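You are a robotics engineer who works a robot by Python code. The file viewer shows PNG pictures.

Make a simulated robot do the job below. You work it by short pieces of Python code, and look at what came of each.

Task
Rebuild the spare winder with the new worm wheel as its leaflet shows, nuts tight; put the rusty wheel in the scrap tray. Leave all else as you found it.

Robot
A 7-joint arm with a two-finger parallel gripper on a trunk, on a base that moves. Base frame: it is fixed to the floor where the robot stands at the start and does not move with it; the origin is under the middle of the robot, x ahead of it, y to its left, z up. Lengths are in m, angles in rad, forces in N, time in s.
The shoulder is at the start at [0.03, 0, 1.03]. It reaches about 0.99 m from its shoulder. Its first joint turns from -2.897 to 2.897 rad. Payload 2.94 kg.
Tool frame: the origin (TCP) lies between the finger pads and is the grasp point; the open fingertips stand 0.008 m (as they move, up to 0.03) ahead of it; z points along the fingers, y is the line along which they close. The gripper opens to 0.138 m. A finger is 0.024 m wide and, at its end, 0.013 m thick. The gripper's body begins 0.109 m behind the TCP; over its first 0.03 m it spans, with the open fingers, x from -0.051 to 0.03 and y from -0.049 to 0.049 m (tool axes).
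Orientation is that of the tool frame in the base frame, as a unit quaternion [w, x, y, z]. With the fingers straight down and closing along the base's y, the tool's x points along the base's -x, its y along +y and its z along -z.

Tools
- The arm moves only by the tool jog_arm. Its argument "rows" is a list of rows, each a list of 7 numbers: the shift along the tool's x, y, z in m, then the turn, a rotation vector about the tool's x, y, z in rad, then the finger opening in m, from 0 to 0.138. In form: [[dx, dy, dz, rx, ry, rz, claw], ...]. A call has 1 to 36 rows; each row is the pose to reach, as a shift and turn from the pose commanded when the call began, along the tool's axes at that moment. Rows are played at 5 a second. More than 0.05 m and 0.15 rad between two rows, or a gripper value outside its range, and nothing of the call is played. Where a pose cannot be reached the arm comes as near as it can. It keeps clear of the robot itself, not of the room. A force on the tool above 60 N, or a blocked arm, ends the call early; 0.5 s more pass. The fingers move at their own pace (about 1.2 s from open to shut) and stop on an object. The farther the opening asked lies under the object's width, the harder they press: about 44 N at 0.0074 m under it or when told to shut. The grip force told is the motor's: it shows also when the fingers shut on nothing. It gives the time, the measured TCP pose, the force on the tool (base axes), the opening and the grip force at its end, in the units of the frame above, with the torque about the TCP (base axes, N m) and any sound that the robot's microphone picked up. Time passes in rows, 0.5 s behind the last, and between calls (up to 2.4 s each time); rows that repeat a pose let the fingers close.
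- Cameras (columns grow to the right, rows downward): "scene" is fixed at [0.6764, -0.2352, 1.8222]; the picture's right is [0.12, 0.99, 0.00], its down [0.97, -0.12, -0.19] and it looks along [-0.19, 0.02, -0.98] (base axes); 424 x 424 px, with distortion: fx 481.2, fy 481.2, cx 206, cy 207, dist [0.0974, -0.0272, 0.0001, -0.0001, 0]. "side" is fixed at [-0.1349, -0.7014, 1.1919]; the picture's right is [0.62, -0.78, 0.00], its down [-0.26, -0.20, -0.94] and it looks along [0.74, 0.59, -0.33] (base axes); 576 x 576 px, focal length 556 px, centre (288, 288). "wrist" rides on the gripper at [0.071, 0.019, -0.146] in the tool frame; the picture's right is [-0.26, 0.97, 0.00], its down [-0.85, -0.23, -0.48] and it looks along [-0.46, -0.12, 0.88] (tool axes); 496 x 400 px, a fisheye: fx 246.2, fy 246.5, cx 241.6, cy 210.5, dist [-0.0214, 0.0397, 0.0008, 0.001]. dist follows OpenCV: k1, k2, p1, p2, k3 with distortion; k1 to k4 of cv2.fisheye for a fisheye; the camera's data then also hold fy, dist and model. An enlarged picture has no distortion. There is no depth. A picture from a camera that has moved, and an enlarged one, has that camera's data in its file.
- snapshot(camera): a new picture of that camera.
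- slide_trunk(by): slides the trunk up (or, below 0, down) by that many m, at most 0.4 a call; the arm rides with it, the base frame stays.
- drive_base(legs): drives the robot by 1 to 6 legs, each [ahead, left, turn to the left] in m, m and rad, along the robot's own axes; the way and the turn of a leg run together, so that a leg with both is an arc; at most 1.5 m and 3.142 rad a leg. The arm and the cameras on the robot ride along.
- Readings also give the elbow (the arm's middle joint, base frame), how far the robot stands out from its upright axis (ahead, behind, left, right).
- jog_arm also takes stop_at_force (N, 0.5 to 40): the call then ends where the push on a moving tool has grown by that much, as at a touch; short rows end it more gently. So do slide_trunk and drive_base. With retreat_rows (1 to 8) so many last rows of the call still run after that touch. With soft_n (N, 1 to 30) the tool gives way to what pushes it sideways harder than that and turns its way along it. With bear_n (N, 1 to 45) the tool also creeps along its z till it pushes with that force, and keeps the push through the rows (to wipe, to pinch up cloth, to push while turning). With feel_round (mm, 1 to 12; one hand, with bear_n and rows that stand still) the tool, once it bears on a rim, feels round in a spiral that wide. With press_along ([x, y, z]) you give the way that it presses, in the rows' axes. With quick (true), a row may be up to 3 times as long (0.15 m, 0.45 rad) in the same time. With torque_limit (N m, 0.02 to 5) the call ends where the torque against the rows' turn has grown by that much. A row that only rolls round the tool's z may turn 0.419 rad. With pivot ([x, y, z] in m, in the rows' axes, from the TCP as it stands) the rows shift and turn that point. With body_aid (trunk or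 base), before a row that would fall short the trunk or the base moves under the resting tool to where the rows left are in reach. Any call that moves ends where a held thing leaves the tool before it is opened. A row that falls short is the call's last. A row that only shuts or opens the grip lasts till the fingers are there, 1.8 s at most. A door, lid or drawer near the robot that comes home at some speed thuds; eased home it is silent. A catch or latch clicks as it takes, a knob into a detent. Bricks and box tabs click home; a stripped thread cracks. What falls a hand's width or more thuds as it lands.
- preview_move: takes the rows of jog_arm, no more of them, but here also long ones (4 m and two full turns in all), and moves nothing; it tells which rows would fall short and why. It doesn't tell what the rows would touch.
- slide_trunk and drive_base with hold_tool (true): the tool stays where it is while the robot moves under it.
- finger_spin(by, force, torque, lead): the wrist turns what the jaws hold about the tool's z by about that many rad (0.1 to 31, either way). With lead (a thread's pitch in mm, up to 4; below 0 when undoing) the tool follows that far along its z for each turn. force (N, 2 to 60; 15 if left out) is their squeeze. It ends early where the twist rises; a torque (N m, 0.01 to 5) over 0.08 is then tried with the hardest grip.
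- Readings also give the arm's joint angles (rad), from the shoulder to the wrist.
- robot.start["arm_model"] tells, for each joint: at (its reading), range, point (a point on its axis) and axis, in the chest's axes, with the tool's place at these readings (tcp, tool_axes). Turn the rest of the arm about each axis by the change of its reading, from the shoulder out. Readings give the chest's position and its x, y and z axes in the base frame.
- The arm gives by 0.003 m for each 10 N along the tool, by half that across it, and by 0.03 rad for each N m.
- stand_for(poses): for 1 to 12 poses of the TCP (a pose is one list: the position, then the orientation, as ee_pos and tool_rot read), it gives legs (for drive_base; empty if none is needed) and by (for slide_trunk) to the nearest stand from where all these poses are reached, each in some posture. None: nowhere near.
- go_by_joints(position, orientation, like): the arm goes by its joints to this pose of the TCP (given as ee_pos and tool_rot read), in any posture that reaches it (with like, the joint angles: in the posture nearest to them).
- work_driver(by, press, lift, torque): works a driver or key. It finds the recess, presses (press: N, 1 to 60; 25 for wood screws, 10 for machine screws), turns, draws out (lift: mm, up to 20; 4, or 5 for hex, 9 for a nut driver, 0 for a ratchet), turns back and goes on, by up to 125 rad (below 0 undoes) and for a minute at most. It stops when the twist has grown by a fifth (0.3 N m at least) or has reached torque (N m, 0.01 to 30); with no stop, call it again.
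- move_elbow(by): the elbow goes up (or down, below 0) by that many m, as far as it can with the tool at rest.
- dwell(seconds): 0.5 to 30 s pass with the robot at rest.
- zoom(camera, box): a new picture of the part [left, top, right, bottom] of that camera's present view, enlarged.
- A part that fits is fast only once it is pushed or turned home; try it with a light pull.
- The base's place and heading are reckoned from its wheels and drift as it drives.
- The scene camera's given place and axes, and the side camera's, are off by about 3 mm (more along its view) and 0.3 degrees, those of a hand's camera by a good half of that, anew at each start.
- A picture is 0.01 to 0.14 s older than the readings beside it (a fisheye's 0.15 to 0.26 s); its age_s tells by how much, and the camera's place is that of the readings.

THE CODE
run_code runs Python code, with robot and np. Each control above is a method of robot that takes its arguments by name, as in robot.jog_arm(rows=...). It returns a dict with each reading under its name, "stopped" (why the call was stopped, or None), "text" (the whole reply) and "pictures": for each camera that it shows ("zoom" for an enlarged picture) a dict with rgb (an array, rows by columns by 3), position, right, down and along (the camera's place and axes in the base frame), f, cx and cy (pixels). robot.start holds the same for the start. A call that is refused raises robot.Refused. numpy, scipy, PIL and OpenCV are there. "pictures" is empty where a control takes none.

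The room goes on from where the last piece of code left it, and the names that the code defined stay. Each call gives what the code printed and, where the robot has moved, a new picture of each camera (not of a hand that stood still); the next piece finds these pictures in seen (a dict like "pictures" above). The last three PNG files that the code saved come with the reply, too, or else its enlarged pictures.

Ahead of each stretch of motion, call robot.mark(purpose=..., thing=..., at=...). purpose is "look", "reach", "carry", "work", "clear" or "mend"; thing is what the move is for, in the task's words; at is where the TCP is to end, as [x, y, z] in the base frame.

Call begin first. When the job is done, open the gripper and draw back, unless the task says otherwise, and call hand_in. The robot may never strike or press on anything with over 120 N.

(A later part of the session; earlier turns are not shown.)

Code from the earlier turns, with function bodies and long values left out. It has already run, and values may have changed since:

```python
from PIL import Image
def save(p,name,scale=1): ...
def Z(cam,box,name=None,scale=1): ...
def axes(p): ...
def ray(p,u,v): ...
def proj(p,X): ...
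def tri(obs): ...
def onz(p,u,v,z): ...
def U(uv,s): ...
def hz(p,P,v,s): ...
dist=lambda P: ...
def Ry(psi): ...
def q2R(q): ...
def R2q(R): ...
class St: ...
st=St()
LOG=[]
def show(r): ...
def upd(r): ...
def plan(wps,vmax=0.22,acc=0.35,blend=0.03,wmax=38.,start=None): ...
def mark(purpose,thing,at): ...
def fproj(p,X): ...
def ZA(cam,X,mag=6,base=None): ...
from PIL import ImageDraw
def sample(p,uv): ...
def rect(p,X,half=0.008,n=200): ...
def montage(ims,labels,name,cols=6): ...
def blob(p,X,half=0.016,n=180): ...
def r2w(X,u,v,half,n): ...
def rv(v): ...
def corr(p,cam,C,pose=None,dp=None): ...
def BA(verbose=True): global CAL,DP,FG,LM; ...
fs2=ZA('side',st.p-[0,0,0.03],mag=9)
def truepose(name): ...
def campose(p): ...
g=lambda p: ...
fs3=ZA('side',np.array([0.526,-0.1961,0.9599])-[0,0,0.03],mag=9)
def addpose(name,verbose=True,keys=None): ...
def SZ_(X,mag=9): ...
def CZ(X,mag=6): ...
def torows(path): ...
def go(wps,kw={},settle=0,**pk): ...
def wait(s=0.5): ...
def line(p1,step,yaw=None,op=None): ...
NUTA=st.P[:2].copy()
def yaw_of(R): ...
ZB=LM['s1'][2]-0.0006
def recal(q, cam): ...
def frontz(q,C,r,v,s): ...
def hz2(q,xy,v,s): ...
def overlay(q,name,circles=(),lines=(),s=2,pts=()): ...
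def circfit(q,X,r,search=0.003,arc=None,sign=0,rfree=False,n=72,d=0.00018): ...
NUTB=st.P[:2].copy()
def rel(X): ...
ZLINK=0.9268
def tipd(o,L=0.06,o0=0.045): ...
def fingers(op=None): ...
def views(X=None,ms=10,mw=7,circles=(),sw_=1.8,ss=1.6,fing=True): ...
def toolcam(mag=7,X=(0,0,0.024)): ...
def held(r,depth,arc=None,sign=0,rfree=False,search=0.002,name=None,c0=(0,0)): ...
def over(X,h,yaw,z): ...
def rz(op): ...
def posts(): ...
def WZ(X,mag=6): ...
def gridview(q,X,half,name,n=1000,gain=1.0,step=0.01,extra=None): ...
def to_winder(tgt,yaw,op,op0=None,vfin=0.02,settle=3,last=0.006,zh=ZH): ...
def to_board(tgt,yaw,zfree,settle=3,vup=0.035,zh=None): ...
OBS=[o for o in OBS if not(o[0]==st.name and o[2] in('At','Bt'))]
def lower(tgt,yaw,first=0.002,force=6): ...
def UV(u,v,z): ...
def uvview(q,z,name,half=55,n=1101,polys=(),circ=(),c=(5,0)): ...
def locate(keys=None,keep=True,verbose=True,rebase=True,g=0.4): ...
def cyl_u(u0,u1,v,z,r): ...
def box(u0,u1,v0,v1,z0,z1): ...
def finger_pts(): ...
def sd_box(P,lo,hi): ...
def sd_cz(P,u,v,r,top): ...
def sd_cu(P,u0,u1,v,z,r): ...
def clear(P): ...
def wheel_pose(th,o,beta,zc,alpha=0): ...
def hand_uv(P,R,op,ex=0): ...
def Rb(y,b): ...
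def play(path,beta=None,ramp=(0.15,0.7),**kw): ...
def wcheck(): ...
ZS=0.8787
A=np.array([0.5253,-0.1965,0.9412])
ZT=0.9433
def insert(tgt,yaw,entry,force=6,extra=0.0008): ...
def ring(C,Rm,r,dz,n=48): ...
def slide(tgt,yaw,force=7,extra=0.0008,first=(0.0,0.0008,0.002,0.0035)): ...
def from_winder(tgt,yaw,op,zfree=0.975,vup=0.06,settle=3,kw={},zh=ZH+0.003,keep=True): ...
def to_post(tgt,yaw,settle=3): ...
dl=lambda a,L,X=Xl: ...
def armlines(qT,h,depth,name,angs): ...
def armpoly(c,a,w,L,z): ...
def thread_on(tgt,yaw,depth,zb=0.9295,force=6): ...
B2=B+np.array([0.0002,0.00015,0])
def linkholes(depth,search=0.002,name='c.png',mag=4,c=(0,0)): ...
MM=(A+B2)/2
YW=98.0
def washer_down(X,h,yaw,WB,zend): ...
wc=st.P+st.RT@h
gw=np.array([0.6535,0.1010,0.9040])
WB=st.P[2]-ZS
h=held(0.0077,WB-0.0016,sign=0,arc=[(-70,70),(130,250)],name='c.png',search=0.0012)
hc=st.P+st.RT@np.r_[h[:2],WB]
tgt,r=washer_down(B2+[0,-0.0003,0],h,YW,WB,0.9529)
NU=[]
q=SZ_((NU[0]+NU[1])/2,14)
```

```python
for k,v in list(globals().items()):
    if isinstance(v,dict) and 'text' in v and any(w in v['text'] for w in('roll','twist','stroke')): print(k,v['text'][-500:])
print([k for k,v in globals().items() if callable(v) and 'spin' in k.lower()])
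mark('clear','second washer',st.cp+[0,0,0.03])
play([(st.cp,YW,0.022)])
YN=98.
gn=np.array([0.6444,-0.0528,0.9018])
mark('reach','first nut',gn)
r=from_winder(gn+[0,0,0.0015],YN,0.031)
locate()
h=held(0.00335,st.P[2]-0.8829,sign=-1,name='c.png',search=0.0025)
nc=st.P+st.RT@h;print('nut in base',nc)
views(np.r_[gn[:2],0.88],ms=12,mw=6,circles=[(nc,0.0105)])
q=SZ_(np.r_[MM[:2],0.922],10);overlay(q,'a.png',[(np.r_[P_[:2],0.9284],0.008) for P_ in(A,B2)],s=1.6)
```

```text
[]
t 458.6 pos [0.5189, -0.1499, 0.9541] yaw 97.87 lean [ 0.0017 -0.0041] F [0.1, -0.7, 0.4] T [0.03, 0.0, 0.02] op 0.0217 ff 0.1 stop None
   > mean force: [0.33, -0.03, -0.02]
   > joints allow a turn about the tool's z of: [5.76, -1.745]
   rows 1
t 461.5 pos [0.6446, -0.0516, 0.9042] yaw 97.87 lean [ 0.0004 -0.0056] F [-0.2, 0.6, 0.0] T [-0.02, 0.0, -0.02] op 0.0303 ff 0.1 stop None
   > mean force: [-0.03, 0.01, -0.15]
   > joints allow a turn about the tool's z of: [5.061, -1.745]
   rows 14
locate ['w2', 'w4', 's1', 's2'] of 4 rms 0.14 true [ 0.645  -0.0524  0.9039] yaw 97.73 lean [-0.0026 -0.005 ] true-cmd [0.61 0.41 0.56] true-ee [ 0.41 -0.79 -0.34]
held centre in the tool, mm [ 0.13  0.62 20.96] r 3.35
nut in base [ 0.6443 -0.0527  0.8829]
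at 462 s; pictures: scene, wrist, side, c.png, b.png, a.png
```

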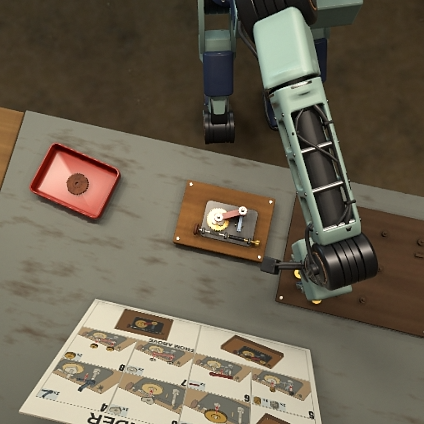

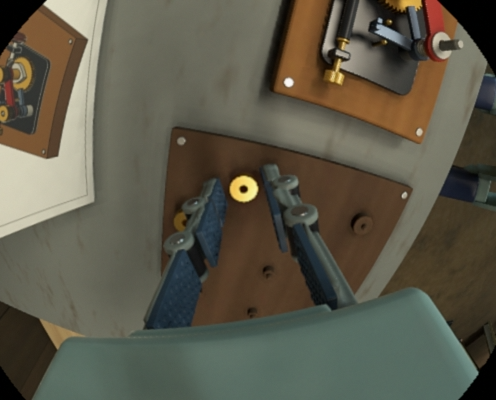

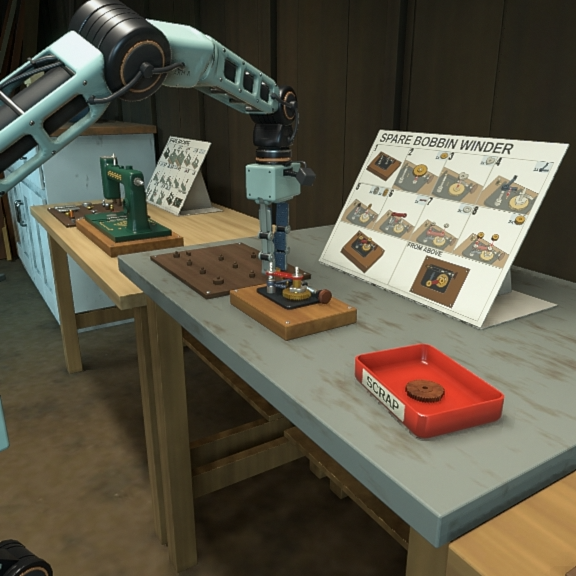

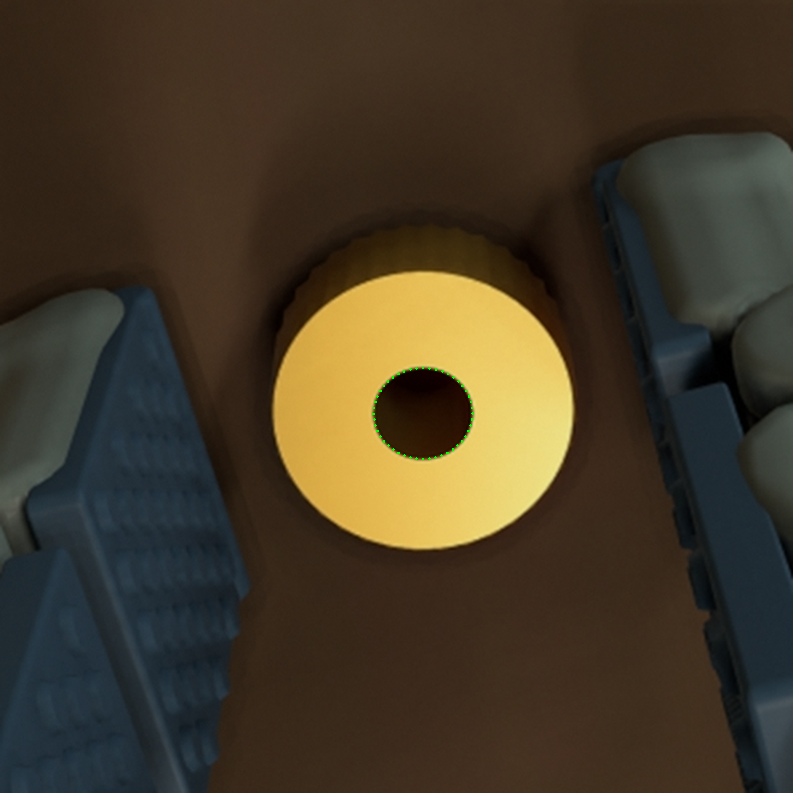

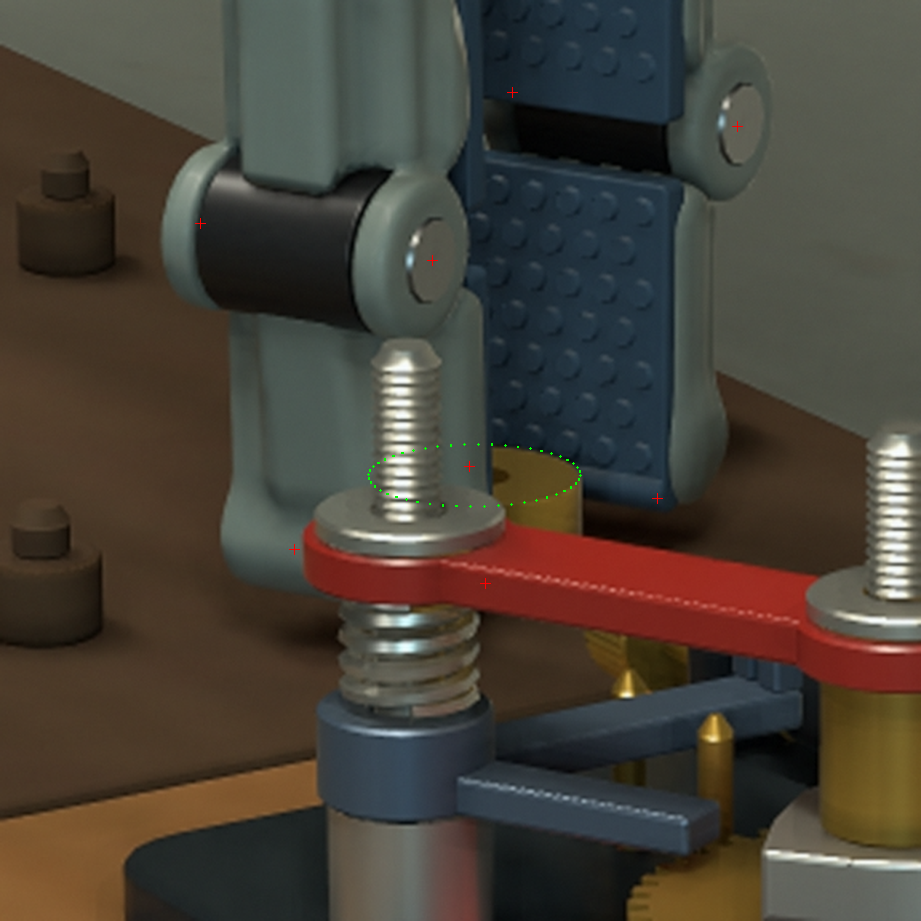

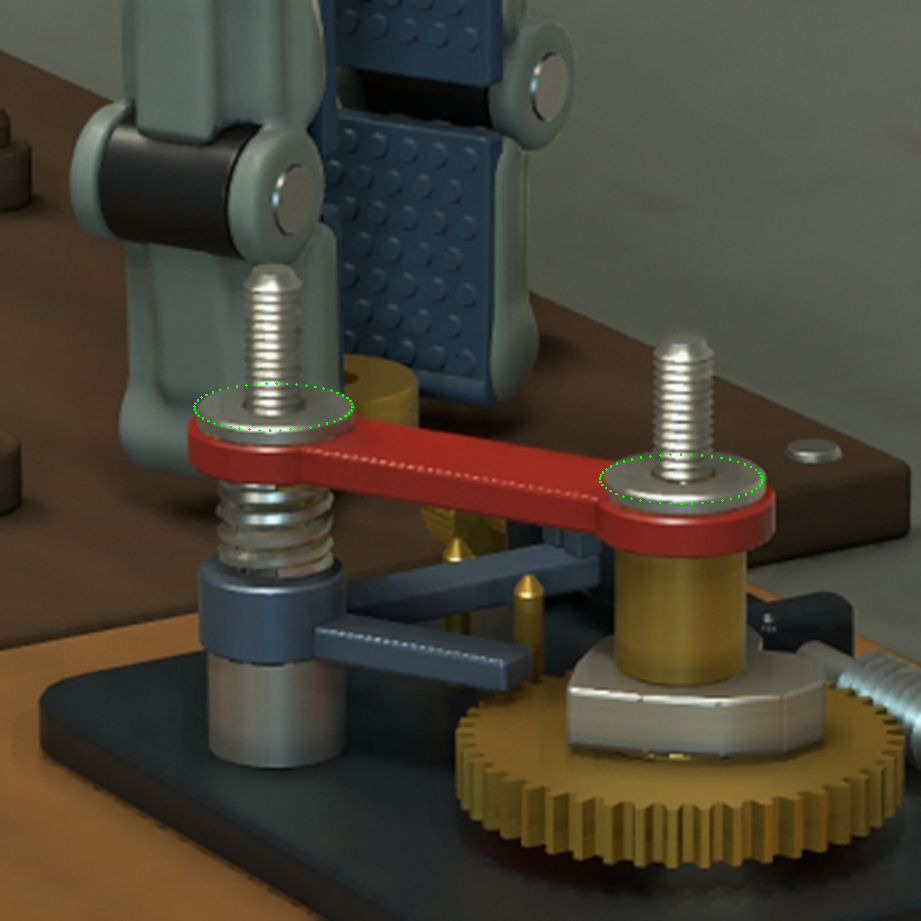

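```python
gn=np.array([0.6444,-0.0527,0.9018])
mark('reach','first nut',gn)
r=play([(gn,YN,0.031),(gn,YN,0.0165),(gn,YN,0.0165)])
locate(rebase=False,keep=False)
NB=st.P[2]-ZB;print(NB)
assert 0.0195<r['opening']<0.0225 and r['finger_force']>8
mark('carry','first nut',np.r_[A[:2],0.9329+NB])
r=to_post(np.r_[A[:2],ZT+NB+0.004],YN)
locate()
h=held(0.00335,NB-0.0122,sign=-1,name='c.png',search=0.0012)
hc=st.P+st.RT@np.r_[h[:2],NB]
print('post-bore',np.round((np.r_[A[:2],ZT]-hc)*1000,2))
views(np.r_[A[:2],0.947],ms=14,mw=6,circles=[(hc,0.006),(hc+[0,0,0.0122],0.0105),(np.r_[A[:2],0.9427],0.002,(255,0,255))])
```

```text
t 462.4 pos [0.6444, -0.0525, 0.9021] yaw 98.19 lean [ 0. -0.] F [0.3, -0.7, 1.2] T [0.0, -0.02, -0.01] op 0.0213 ff 20.9 stop None
   > joints allow a turn about the tool's z of: [5.061, -1.745]
   rows 3
locate ['w2', 'w4', 's1', 's2'] of 4 rms 0.16 true [ 0.6441 -0.0521  0.9018] yaw 98.13 lean [-0.0009 -0.001 ] true-cmd [-0.32  0.58 -0.03] true-ee [-0.32  0.38 -0.33]
0.031065922202338725
t 465.5 pos [0.5258, -0.197, 0.9783] yaw 98.19 lean [ 0. -0.] F [-0.7, -0.3, -0.1] T [-0.02, 0.0, -0.02] op 0.0213 ff 20.6 stop None
   > mean force: [0.19, 0.02, -0.06]
   > joints allow a turn about the tool's z of: [5.236, -1.571]
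   rows 15
locate ['w1', 'w3', 'w4', 's1', 's2'] of 5 rms 0.31 true [ 0.5251 -0.1968  0.9783] yaw 98.15 lean [-0.0015 -0.0001] true-cmd [-0.23 -0.34 -0.11] true-ee [-0.73  0.16 -0.04]
held centre in the tool, mm [-0.18 -0.08 18.87] r 3.35
post-bore [ 0.22  0.15 -3.89]
at 466 s; pictures: scene, wrist, side, c.png, b.png, a.png
```

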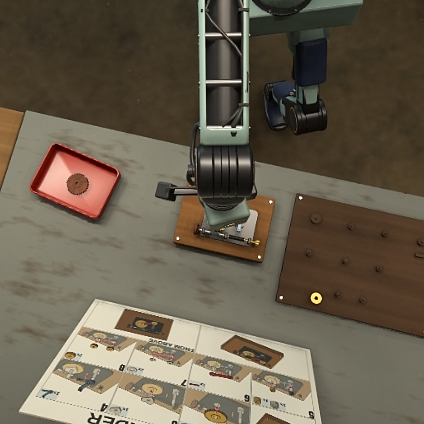

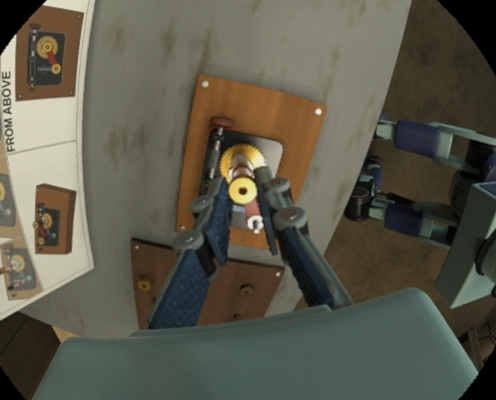

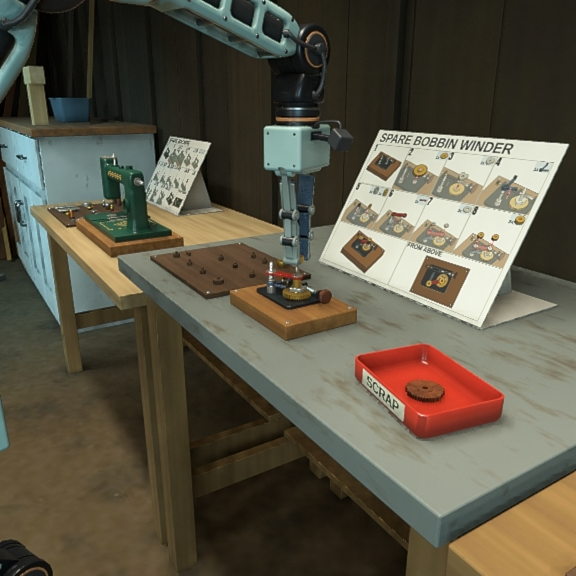

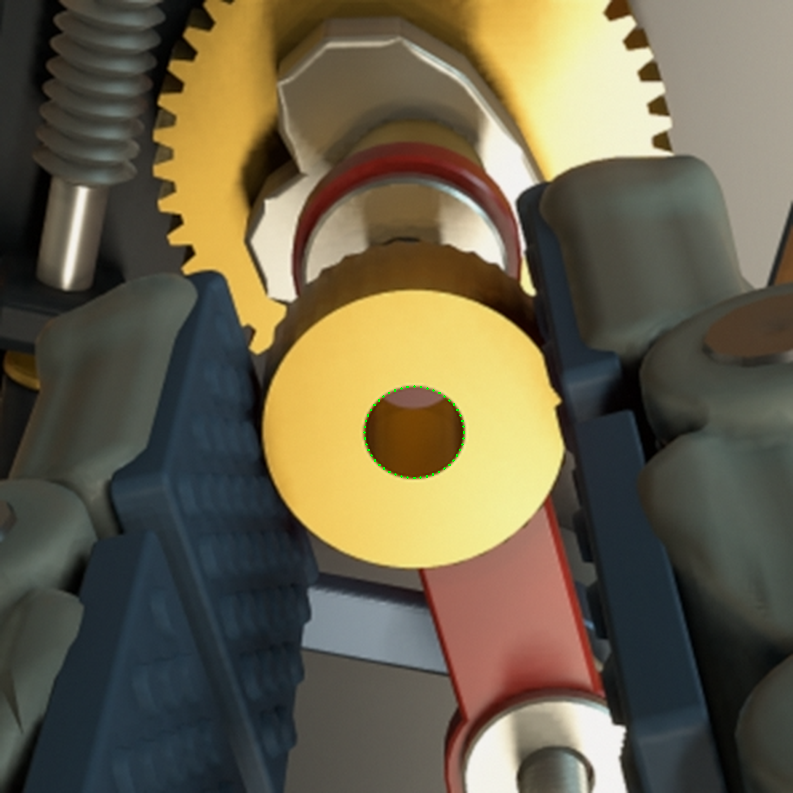

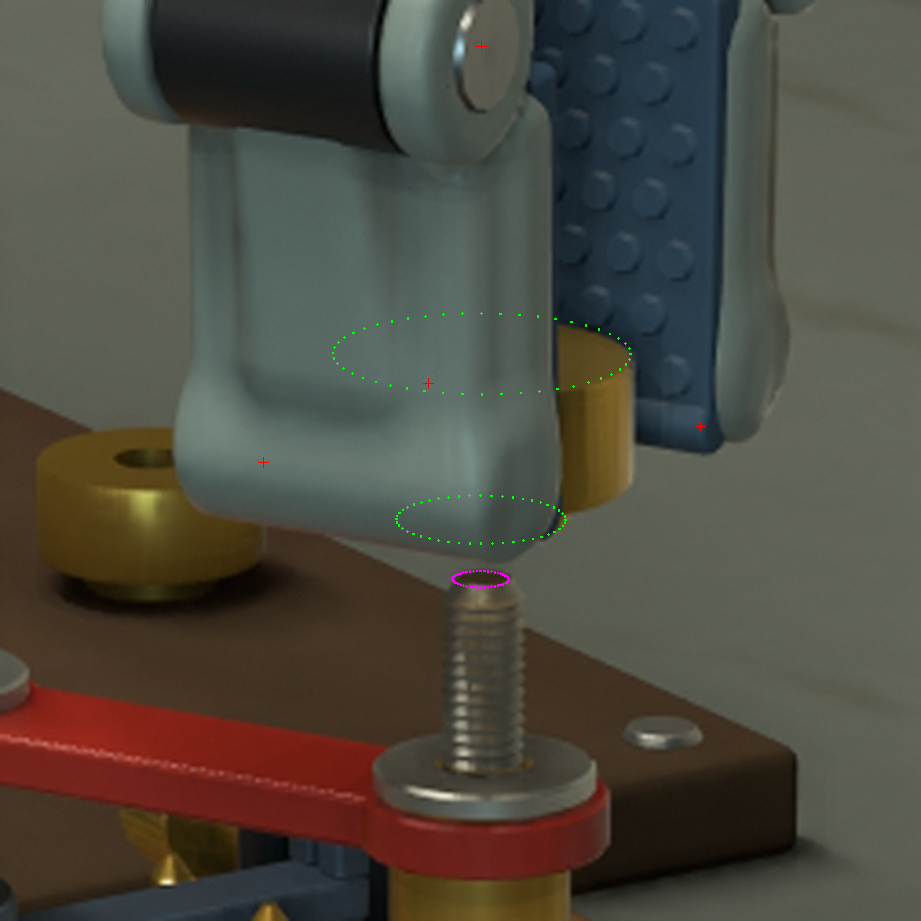

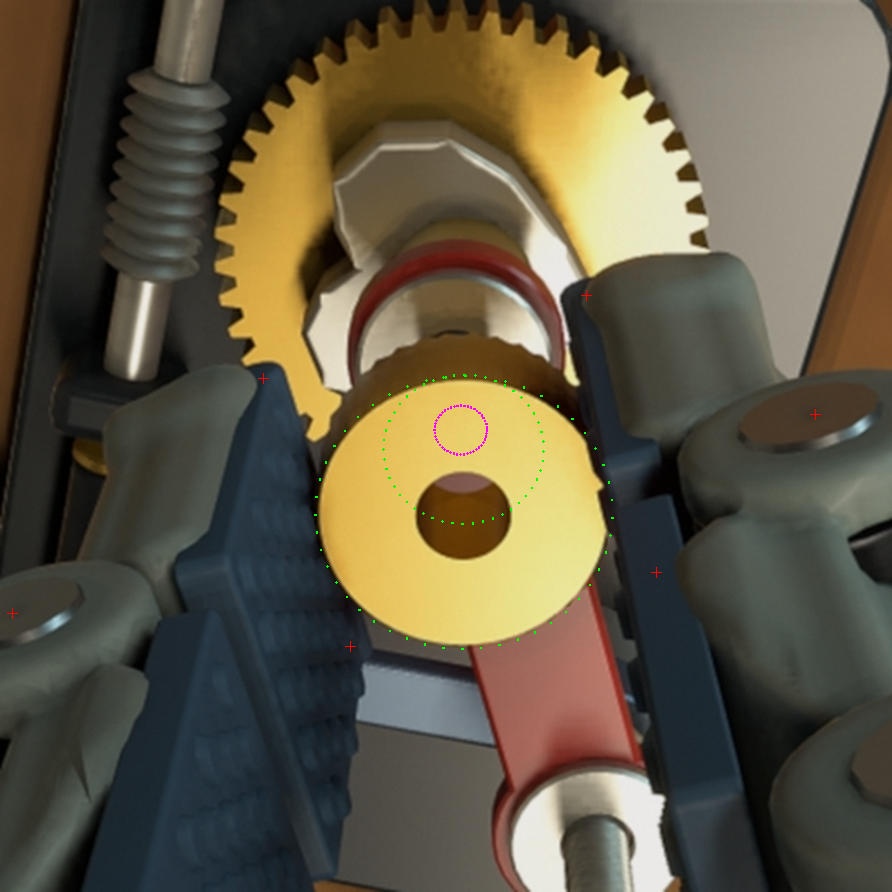

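```python
def nut_down(X,h,yaw,NB):
    tgt=over(X,np.r_[h[:2],0],yaw,0.9329+NB);z0=st.cp[2];zs=[z0-0.0002,z0-0.001];z=zs[-1]
    while z>0.9329+NB-0.0025: z-=0.0016;zs.append(z)
    r=play([(np.r_[tgt[:2],z],yaw,st.op) for z in zs],stop_at_force=4)
    if r['stopped']: st.cp=np.r_[tgt[:2],st.p[2]-0.0006]
    return tgt,r
tgt,r=nut_down(A,h,YN,NB)
locate(rebase=False,keep=False)
print('tgt-true',np.round((tgt-st.P)*1000,2),'nut bottom',st.P[2]-NB)
views(np.r_[A[:2],0.937],ms=14,mw=7)
print(r['text'])
```

```text
t 468.6 pos [0.5269, -0.1959, 0.9645] yaw 98.19 lean [ 0. -0.] F [-0.9, -0.4, 0.4] T [-0.01, -0.02, 0.0] op 0.0213 ff 20.7 stop stopped in row 12: the force on the tool changed by as much as was asked; the commanded pose now lies on the row's line, as far along as the tool got
   > joints allow a turn about the tool's z of: [5.236, -1.571]
   > stopped in row 12: the force on the tool changed by as much as was asked; the commanded pose now lies on the row's line, as far along as the tool got
   rows 12
locate ['w1', 'w3', 's1', 's2'] of 4 rms 0.11 true [ 0.5252 -0.1966  0.9646] yaw 98.15 lean [-0.0009 -0.0007] true-cmd [-0.03  0.12  0.65] true-ee [-1.68 -0.67  0.05]
tgt-true [ 0.03 -0.12 -0.59] nut bottom 0.9334889860723371
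time_s: 468.6
ee_pos: [0.5269, -0.1959, 0.9645]
tool_rot: [0.0, 0.756, -0.655, 0.0]
force: [-0.9, -0.4, 0.4]
ft_torque: [-0.01, -0.02, 0.0]
opening: 0.0213
finger_force: 20.7
joint angles: [0.869, 0.569, 0.724, 1.473, -0.386, 1.244, -1.813]
elbow: [0.1876, -0.1482, 1.3187]
joints allow a turn about the tool's z of: [5.236, -1.571]
trunk travel left (down, up): [-0.25, 0.204]
robot x, y, heading: [-0.004, -0.0016, 0.001]
stands out: [0.577, 0.283, 0.283, 0.295]
chest position: [-0.0005, 0.0002, 1.0289]
chest axes: [[1.0, 0.0, 0.0], [0.0, 1.0, 0.0], [0.0, 0.0, 1.0]]
stopped in row 12: the force on the tool changed by as much as was asked; the commanded pose now lies on the row's line, as far along as the tool got
at 469 s; pictures: scene, wrist, side, b.png, a.png
```

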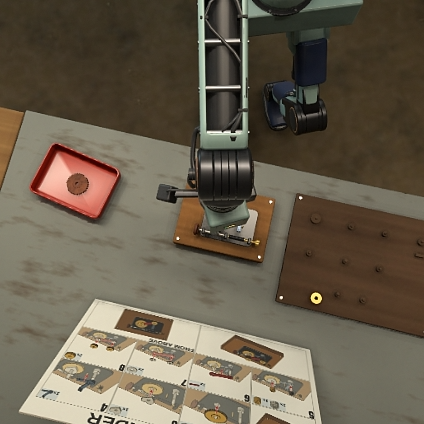

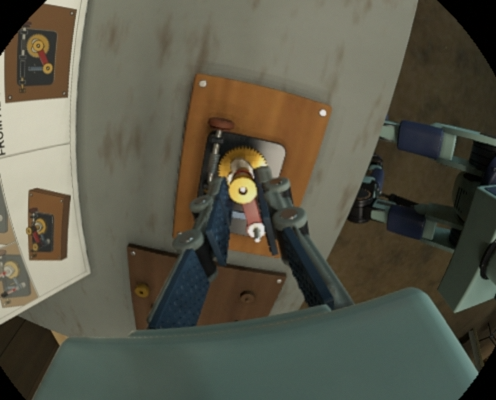

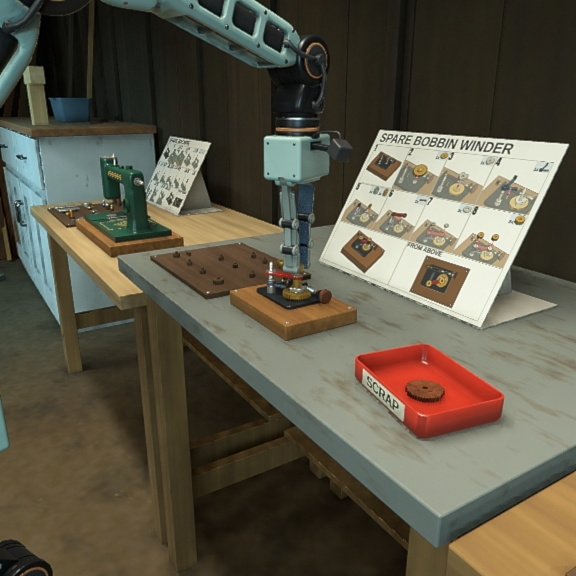

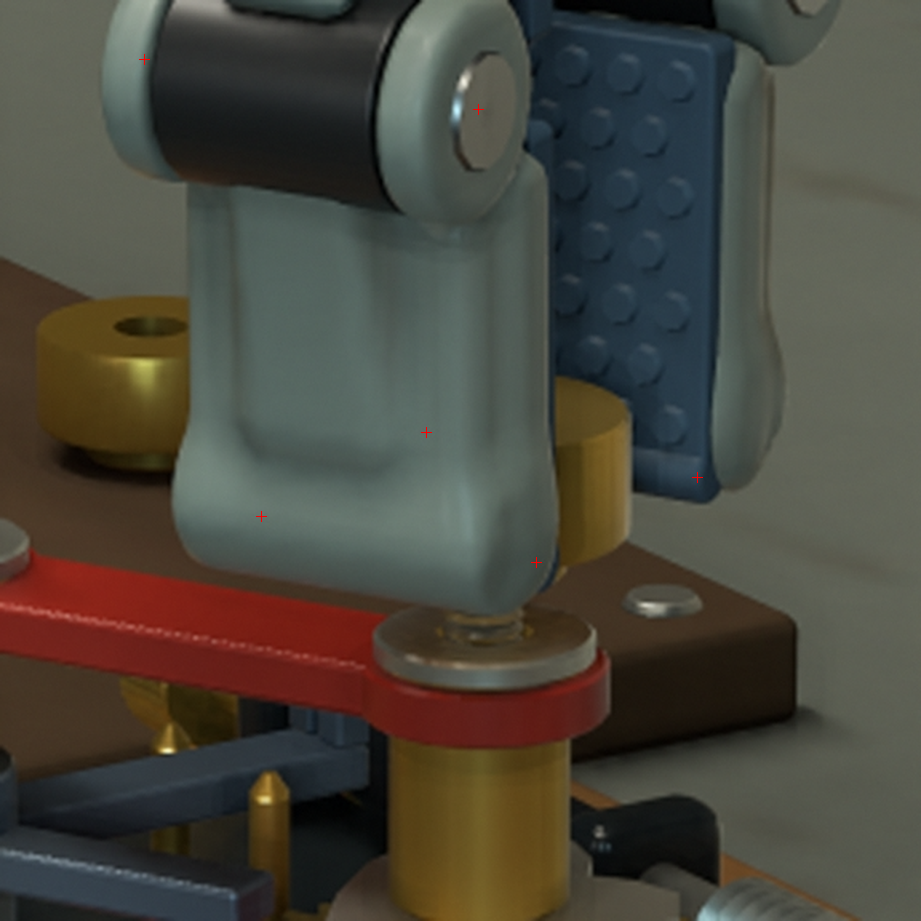

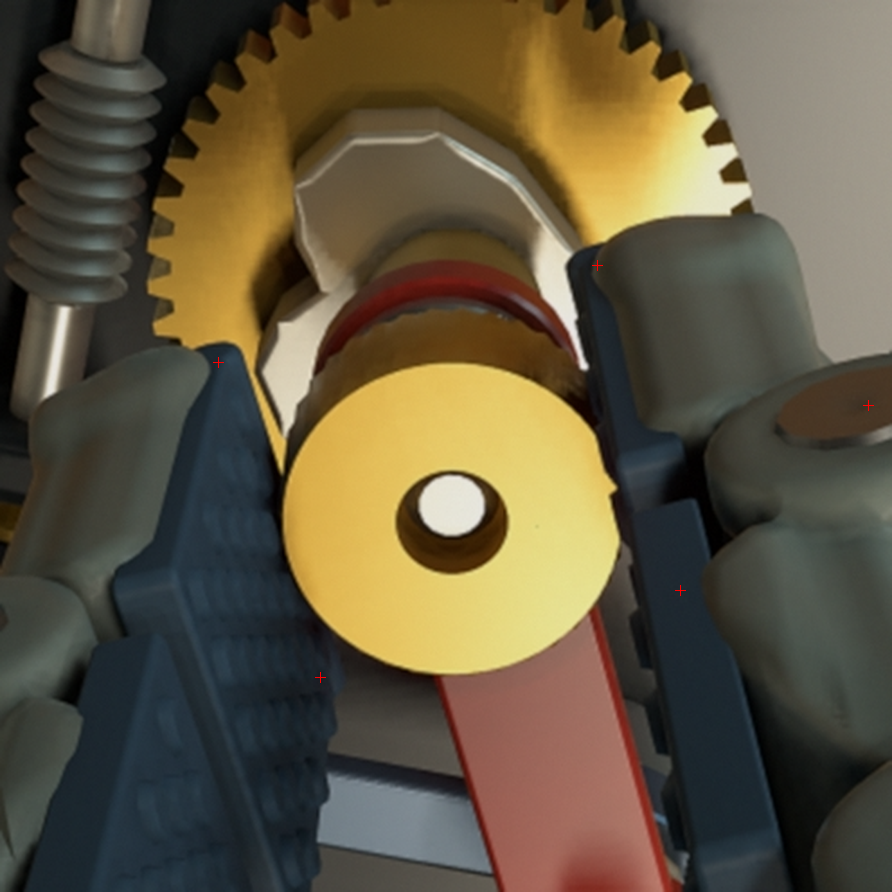

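```python
mark('work','first nut',np.r_[A[:2],0.9284+NB])
r=robot.finger_spin(by=31,force=15,torque=0.5,lead=1)
print(r['text']);upd(r)
```

```text
time_s: 533.9
ee_pos: [0.5246, -0.1965, 0.9602]
tool_rot: [0.0, 1.0, -0.019, 0.002]
force: [-0.7, -0.9, -0.4]
mean force: [-0.14, 0.04, -0.01]
ft_torque: [-0.01, 0.05, -0.01]
opening: 0.0316
finger_force: 0.0
joint angles: [-0.049, 0.541, -0.618, 1.484, 0.326, 1.215, 2.566]
elbow: [0.2385, -0.0093, 1.3227]
trunk travel left (down, up): [-0.25, 0.204]
robot x, y, heading: [-0.004, -0.0016, 0.001]
stands out: [0.621, 0.283, 0.283, 0.283]
chest position: [-0.0005, 0.0002, 1.029]
chest axes: [[1.0, 0.0, 0.0], [0.0, 1.0, 0.0], [0.0, 0.0, 1.0]]
fingers rolled: 23.736
strokes: 8
t 533.9 pos [0.5246, -0.1965, 0.9602] yaw 177.82 lean [ 0.004  -0.0001] F [-0.7, -0.9, -0.4] T [-0.01, 0.05, -0.01] op 0.0316 ff 0.0 stop None
   > mean force: [-0.14, 0.04, -0.01]
   > fingers rolled: 23.736
   > strokes: 8
at 534 s; pictures: scene, wrist, side
```

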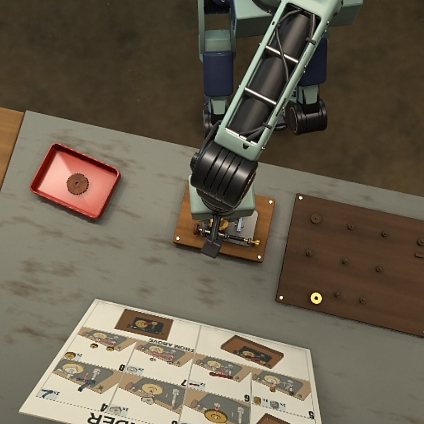

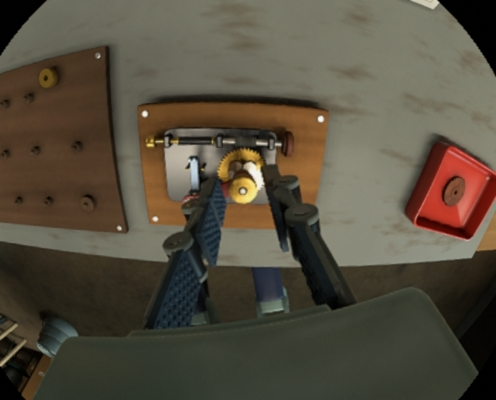

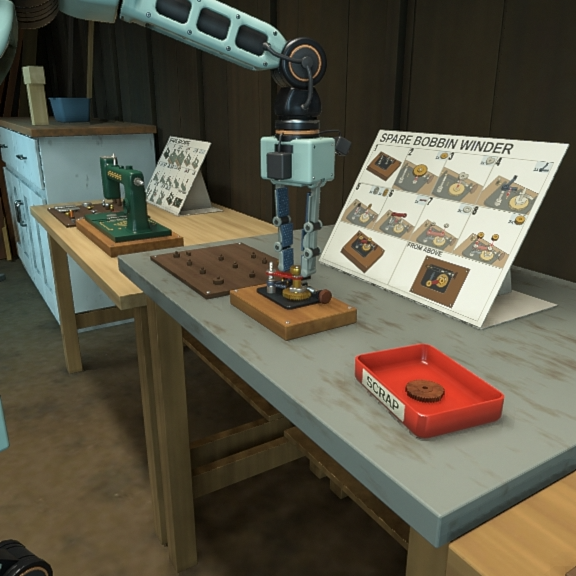

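```python
q=SZ_(np.r_[A[:2],0.932],16);overlay(q,'b.png',[(np.r_[A[:2],0.9412],0.0105),(np.r_[A[:2],0.9284],0.008)],s=1.6)
```

```text
at 534 s; pictures: b.png
```

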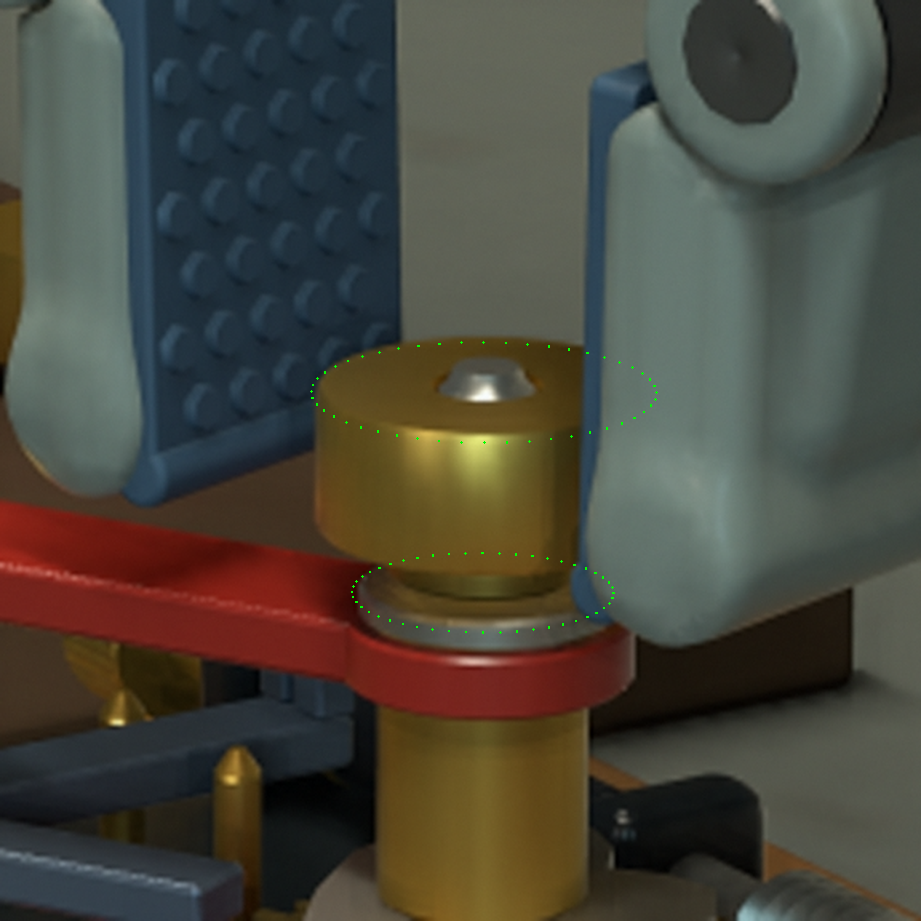

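```python
r=robot.finger_spin(by=15,force=15,torque=0.5,lead=1)
print(r['text']);upd(r)
q=SZ_(np.r_[A[:2],0.932],16);overlay(q,'b.png',[(np.r_[A[:2],0.9412],0.0105),(np.r_[A[:2],0.9284],0.008)],s=1.6)
for L in LOG:
    if 'fingers rolled' in L: print({k:v for k,v in L.items() if k in('time_s','stopped','fingers rolled','strokes','opening','ee_pos')},L['text'].split('strokes')[-1][:300])
```

```text
time_s: 601.8
ee_pos: [0.5258, -0.1972, 0.9568]
tool_rot: [-0.002, 0.802, 0.598, 0.0]
force: [-0.1, -0.5, -0.5]
mean force: [-0.14, -0.02, -0.28]
ft_torque: [-0.02, -0.01, -0.04]
opening: 0.0316
finger_force: 0.1
joint angles: [0.099, 0.511, -0.398, 1.48, 0.206, 1.194, 1.332]
elbow: [0.2327, -0.0338, 1.3282]
trunk travel left (down, up): [-0.249, 0.204]
robot x, y, heading: [-0.004, -0.0016, 0.001]
stands out: [0.587, 0.283, 0.283, 0.283]
chest position: [-0.0005, 0.0002, 1.029]
chest axes: [[1.0, 0.0, 0.0], [0.0, 1.0, 0.0], [0.0, 0.0, 1.0]]
fingers rolled: 7.767
strokes: 9
stopped: it turns too hard, or the strokes slip, at about 0.48 N m
t 601.8 pos [0.5258, -0.1972, 0.9568] yaw -106.58 lean [-0.0024  0.0032] F [-0.1, -0.5, -0.5] T [-0.02, -0.01, -0.04] op 0.0316 ff 0.1 stop it turns too hard, or the strokes slip, at about 0.48 N m
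   > mean force: [-0.14, -0.02, -0.28]
   > fingers rolled: 7.767
   > strokes: 9
   > stopped: it turns too hard, or the strokes slip, at about 0.48 N m
{'stopped': None, 'time_s': 59.6, 'ee_pos': [0.5243, -0.1961, 0.9628], 'opening': 0.0315, 'fingers rolled': -12.566, 'strokes': 6} : 6
{'stopped': 'it has come off its thread and is still held', 'time_s': 115.9, 'ee_pos': [0.5253, -0.1962, 0.9701], 'opening': 0.0204, 'fingers rolled': -15.533, 'strokes': 6} : 6
stopped: it has come off its thread and is still held
{'stopped': None, 'time_s': 197.3, 'ee_pos': [0.5193, -0.1489, 0.9632], 'opening': 0.0313, 'fingers rolled': -18.85, 'strokes': 7} : 7
{'stopped': 'it has come off its thread and is still held', 'time_s': 236.0, 'ee_pos': [0.5191, -0.1491, 0.9689], 'opening': 0.0203, 'fingers rolled': -9.425, 'strokes': 4} : 4
stopped: it has come off its thread and is still held
{'stopped': None, 'time_s': 533.9, 'ee_pos': [0.5246, -0.1965, 0.9602], 'opening': 0.0316, 'fingers rolled': 23.736, 'strokes': 8} : 8
{'stopped': 'it turns too hard, or the strokes slip, at about 0.48 N m', 'time_s': 601.8, 'ee_pos': [0.5258, -0.1972, 0.9568], 'opening': 0.0316, 'fingers rolled': 7.767, 'strokes': 9}  slip, at about 0.48 N m
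at 602 s; pictures: scene, wrist, side, b.png
```

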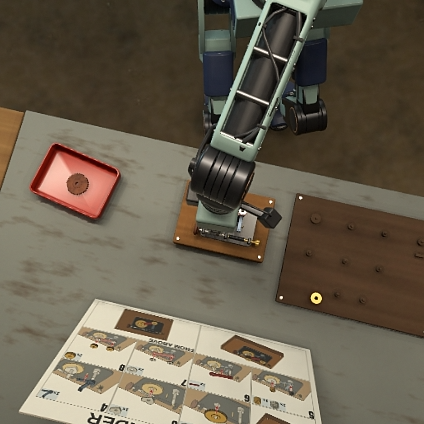

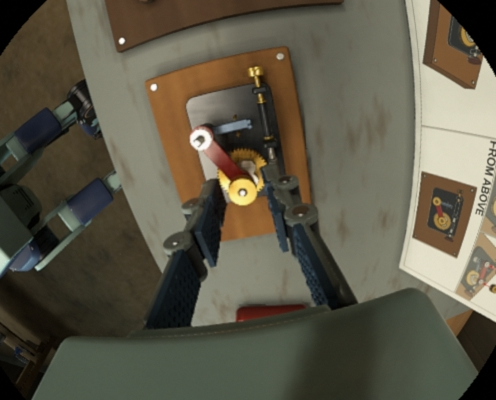

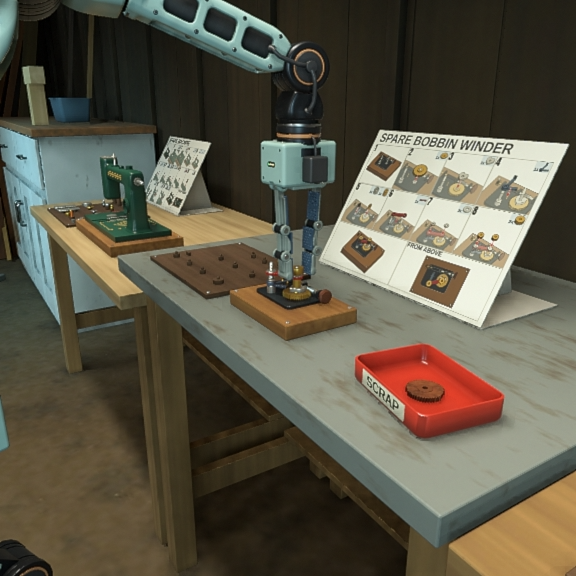

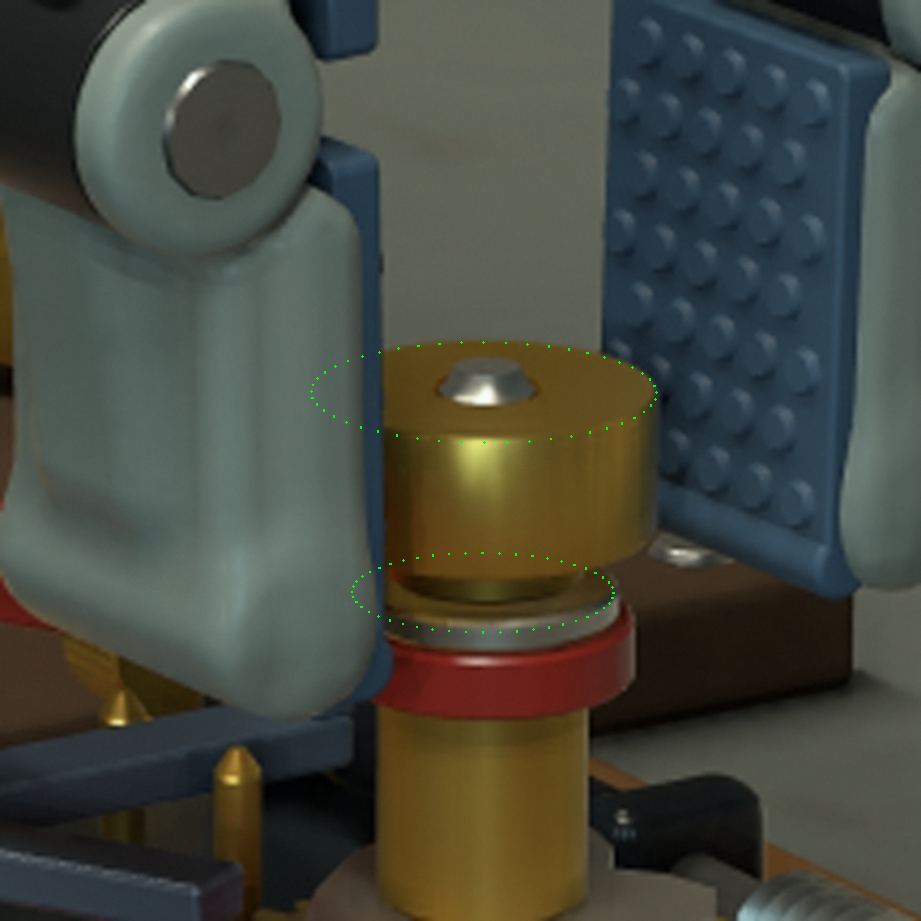

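```python
st.op=0.0316;st.cp=st.p.copy()
locate(g=1,keep=False)
print('tip z',st.P[2]-rz(0.0316)-0.0021,'closed',st.P[2]-rz(0.021)-0.0021)
qs=[SZ_(np.r_[A[:2],0.931],30) for i in range(4)];q=dict(qs[0],rgb=np.clip(np.mean([x['rgb'] for x in qs],0)*1.6,0,255));overlay(q,'b.png',s=1.7)
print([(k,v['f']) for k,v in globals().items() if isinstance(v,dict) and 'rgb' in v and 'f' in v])
import glob,os
print([(f,int(os.path.getmtime(f))%100000) for f in sorted(glob.glob('*.png'),key=os.path.getmtime)])
```

```text
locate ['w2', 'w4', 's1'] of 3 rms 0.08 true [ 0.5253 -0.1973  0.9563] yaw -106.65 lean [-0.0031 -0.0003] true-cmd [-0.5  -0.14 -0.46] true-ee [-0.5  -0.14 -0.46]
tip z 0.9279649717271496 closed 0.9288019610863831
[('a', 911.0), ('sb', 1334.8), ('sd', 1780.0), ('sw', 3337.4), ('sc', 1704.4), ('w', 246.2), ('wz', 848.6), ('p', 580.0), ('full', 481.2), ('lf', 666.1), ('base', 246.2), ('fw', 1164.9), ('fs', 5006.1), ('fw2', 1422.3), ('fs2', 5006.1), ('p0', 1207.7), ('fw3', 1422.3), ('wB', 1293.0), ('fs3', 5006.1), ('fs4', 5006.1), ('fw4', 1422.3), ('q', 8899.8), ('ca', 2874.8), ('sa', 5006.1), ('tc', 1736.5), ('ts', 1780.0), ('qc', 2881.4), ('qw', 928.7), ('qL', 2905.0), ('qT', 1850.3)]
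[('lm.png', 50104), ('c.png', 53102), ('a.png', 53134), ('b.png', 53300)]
at 602 s; pictures: b.png
```

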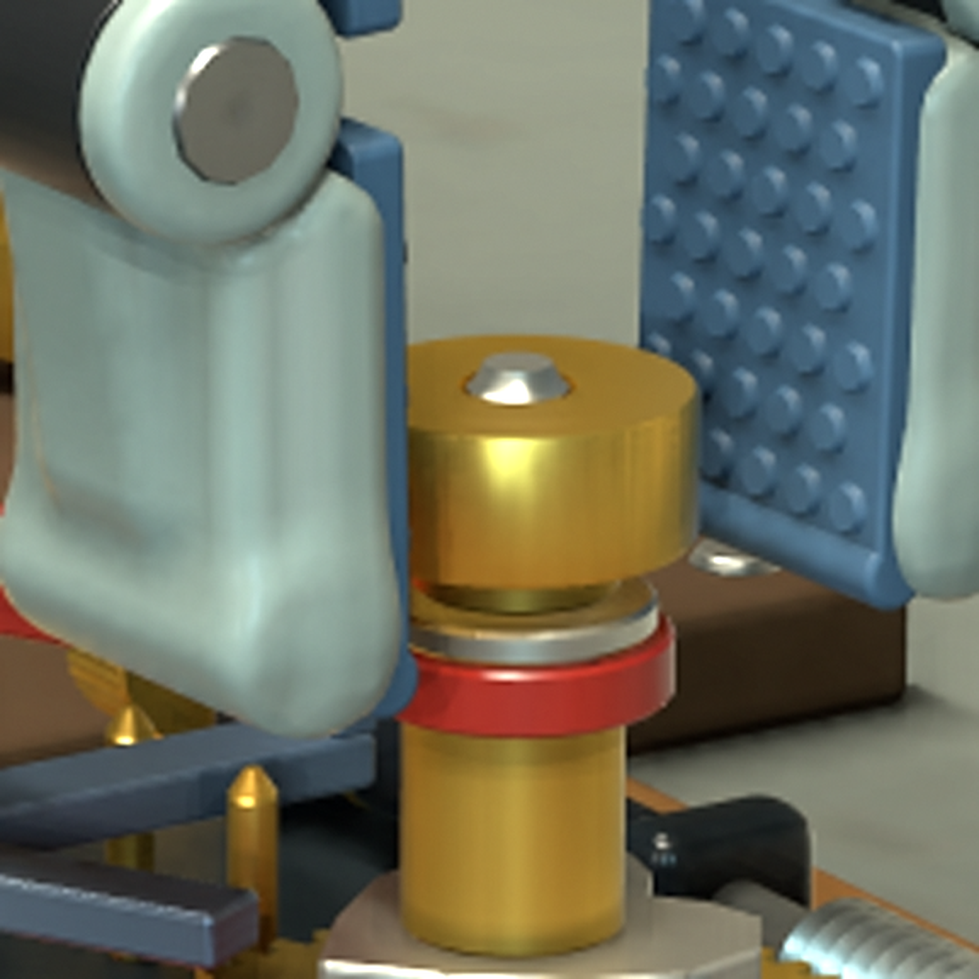

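```python
tiles=[]
for k in['a','sb','sd','sw','sc','fs','fs2','fs3','fs4','sa','ts','p0','lf']:
    v=globals()[k]
    im=Image.fromarray(np.asarray(v['rgb']).astype(np.uint8)).resize((320,320));ImageDraw.Draw(im).text((4,4),k,fill=(0,255,0));tiles.append(np.array(im))
while len(tiles)%5: tiles.append(np.zeros_like(tiles[0]))
Image.fromarray(np.vstack([np.hstack(tiles[i:i+5]) for i in range(0,len(tiles),5)])).save('a.png')
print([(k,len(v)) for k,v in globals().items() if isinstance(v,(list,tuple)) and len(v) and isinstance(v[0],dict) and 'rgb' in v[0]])
print(len(OBS),[type(x) for x in OBS[0]], set(o[0] for o in OBS if not o[0].startswith('wrist')))
```

```text
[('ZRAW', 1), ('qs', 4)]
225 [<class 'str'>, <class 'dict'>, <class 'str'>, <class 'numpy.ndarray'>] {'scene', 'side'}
at 602 s; pictures: a.png
```

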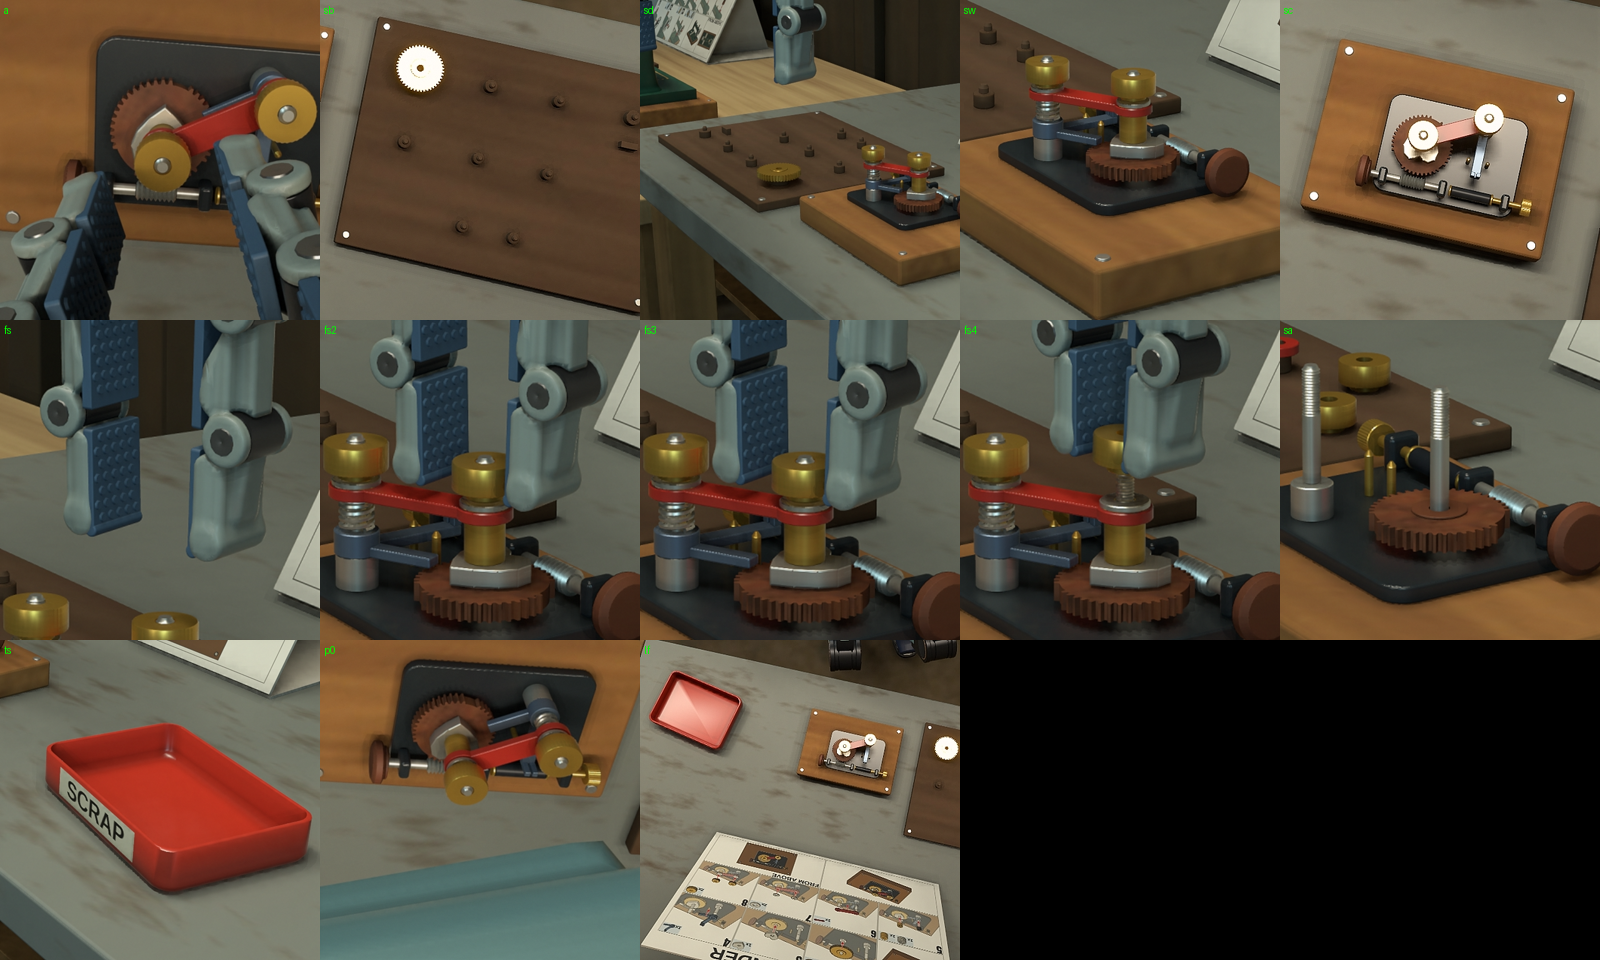

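```python
def planeview(p,X,half=0.014,n=700):
    g=np.linspace(-half,half,n);vv,uu=np.meshgrid(g,g,indexing='ij')
    P=X+uu[...,None]*np.array(p['right'])+vv[...,None]*np.array(p['down'])
    return np.clip(sample(p,proj(p,P))*1.6,0,255).astype(np.uint8)
print(fs2['position'],fs3['position'])
X=np.r_[A[:2],0.9335]
now=ZA('side',X,9);print(now['position'])
o=planeview(fs2,X);n_=planeview(now,X)
im=Image.fromarray(np.hstack([o,n_]));d=ImageDraw.Draw(im)
for y in range(0,700,50): d.line([690,y,710,y],fill=(0,255,0))
im.save('a.png')
cmp_=o.copy();cmp_[:,350:]=n_[:,350:];Image.fromarray(cmp_).save('b.png')
```

```text
[-0.1349 -0.7014  1.1919] [-0.1349 -0.7014  1.1919]
[-0.1349 -0.7014  1.1919]
at 602 s; pictures: a.png, b.png
```

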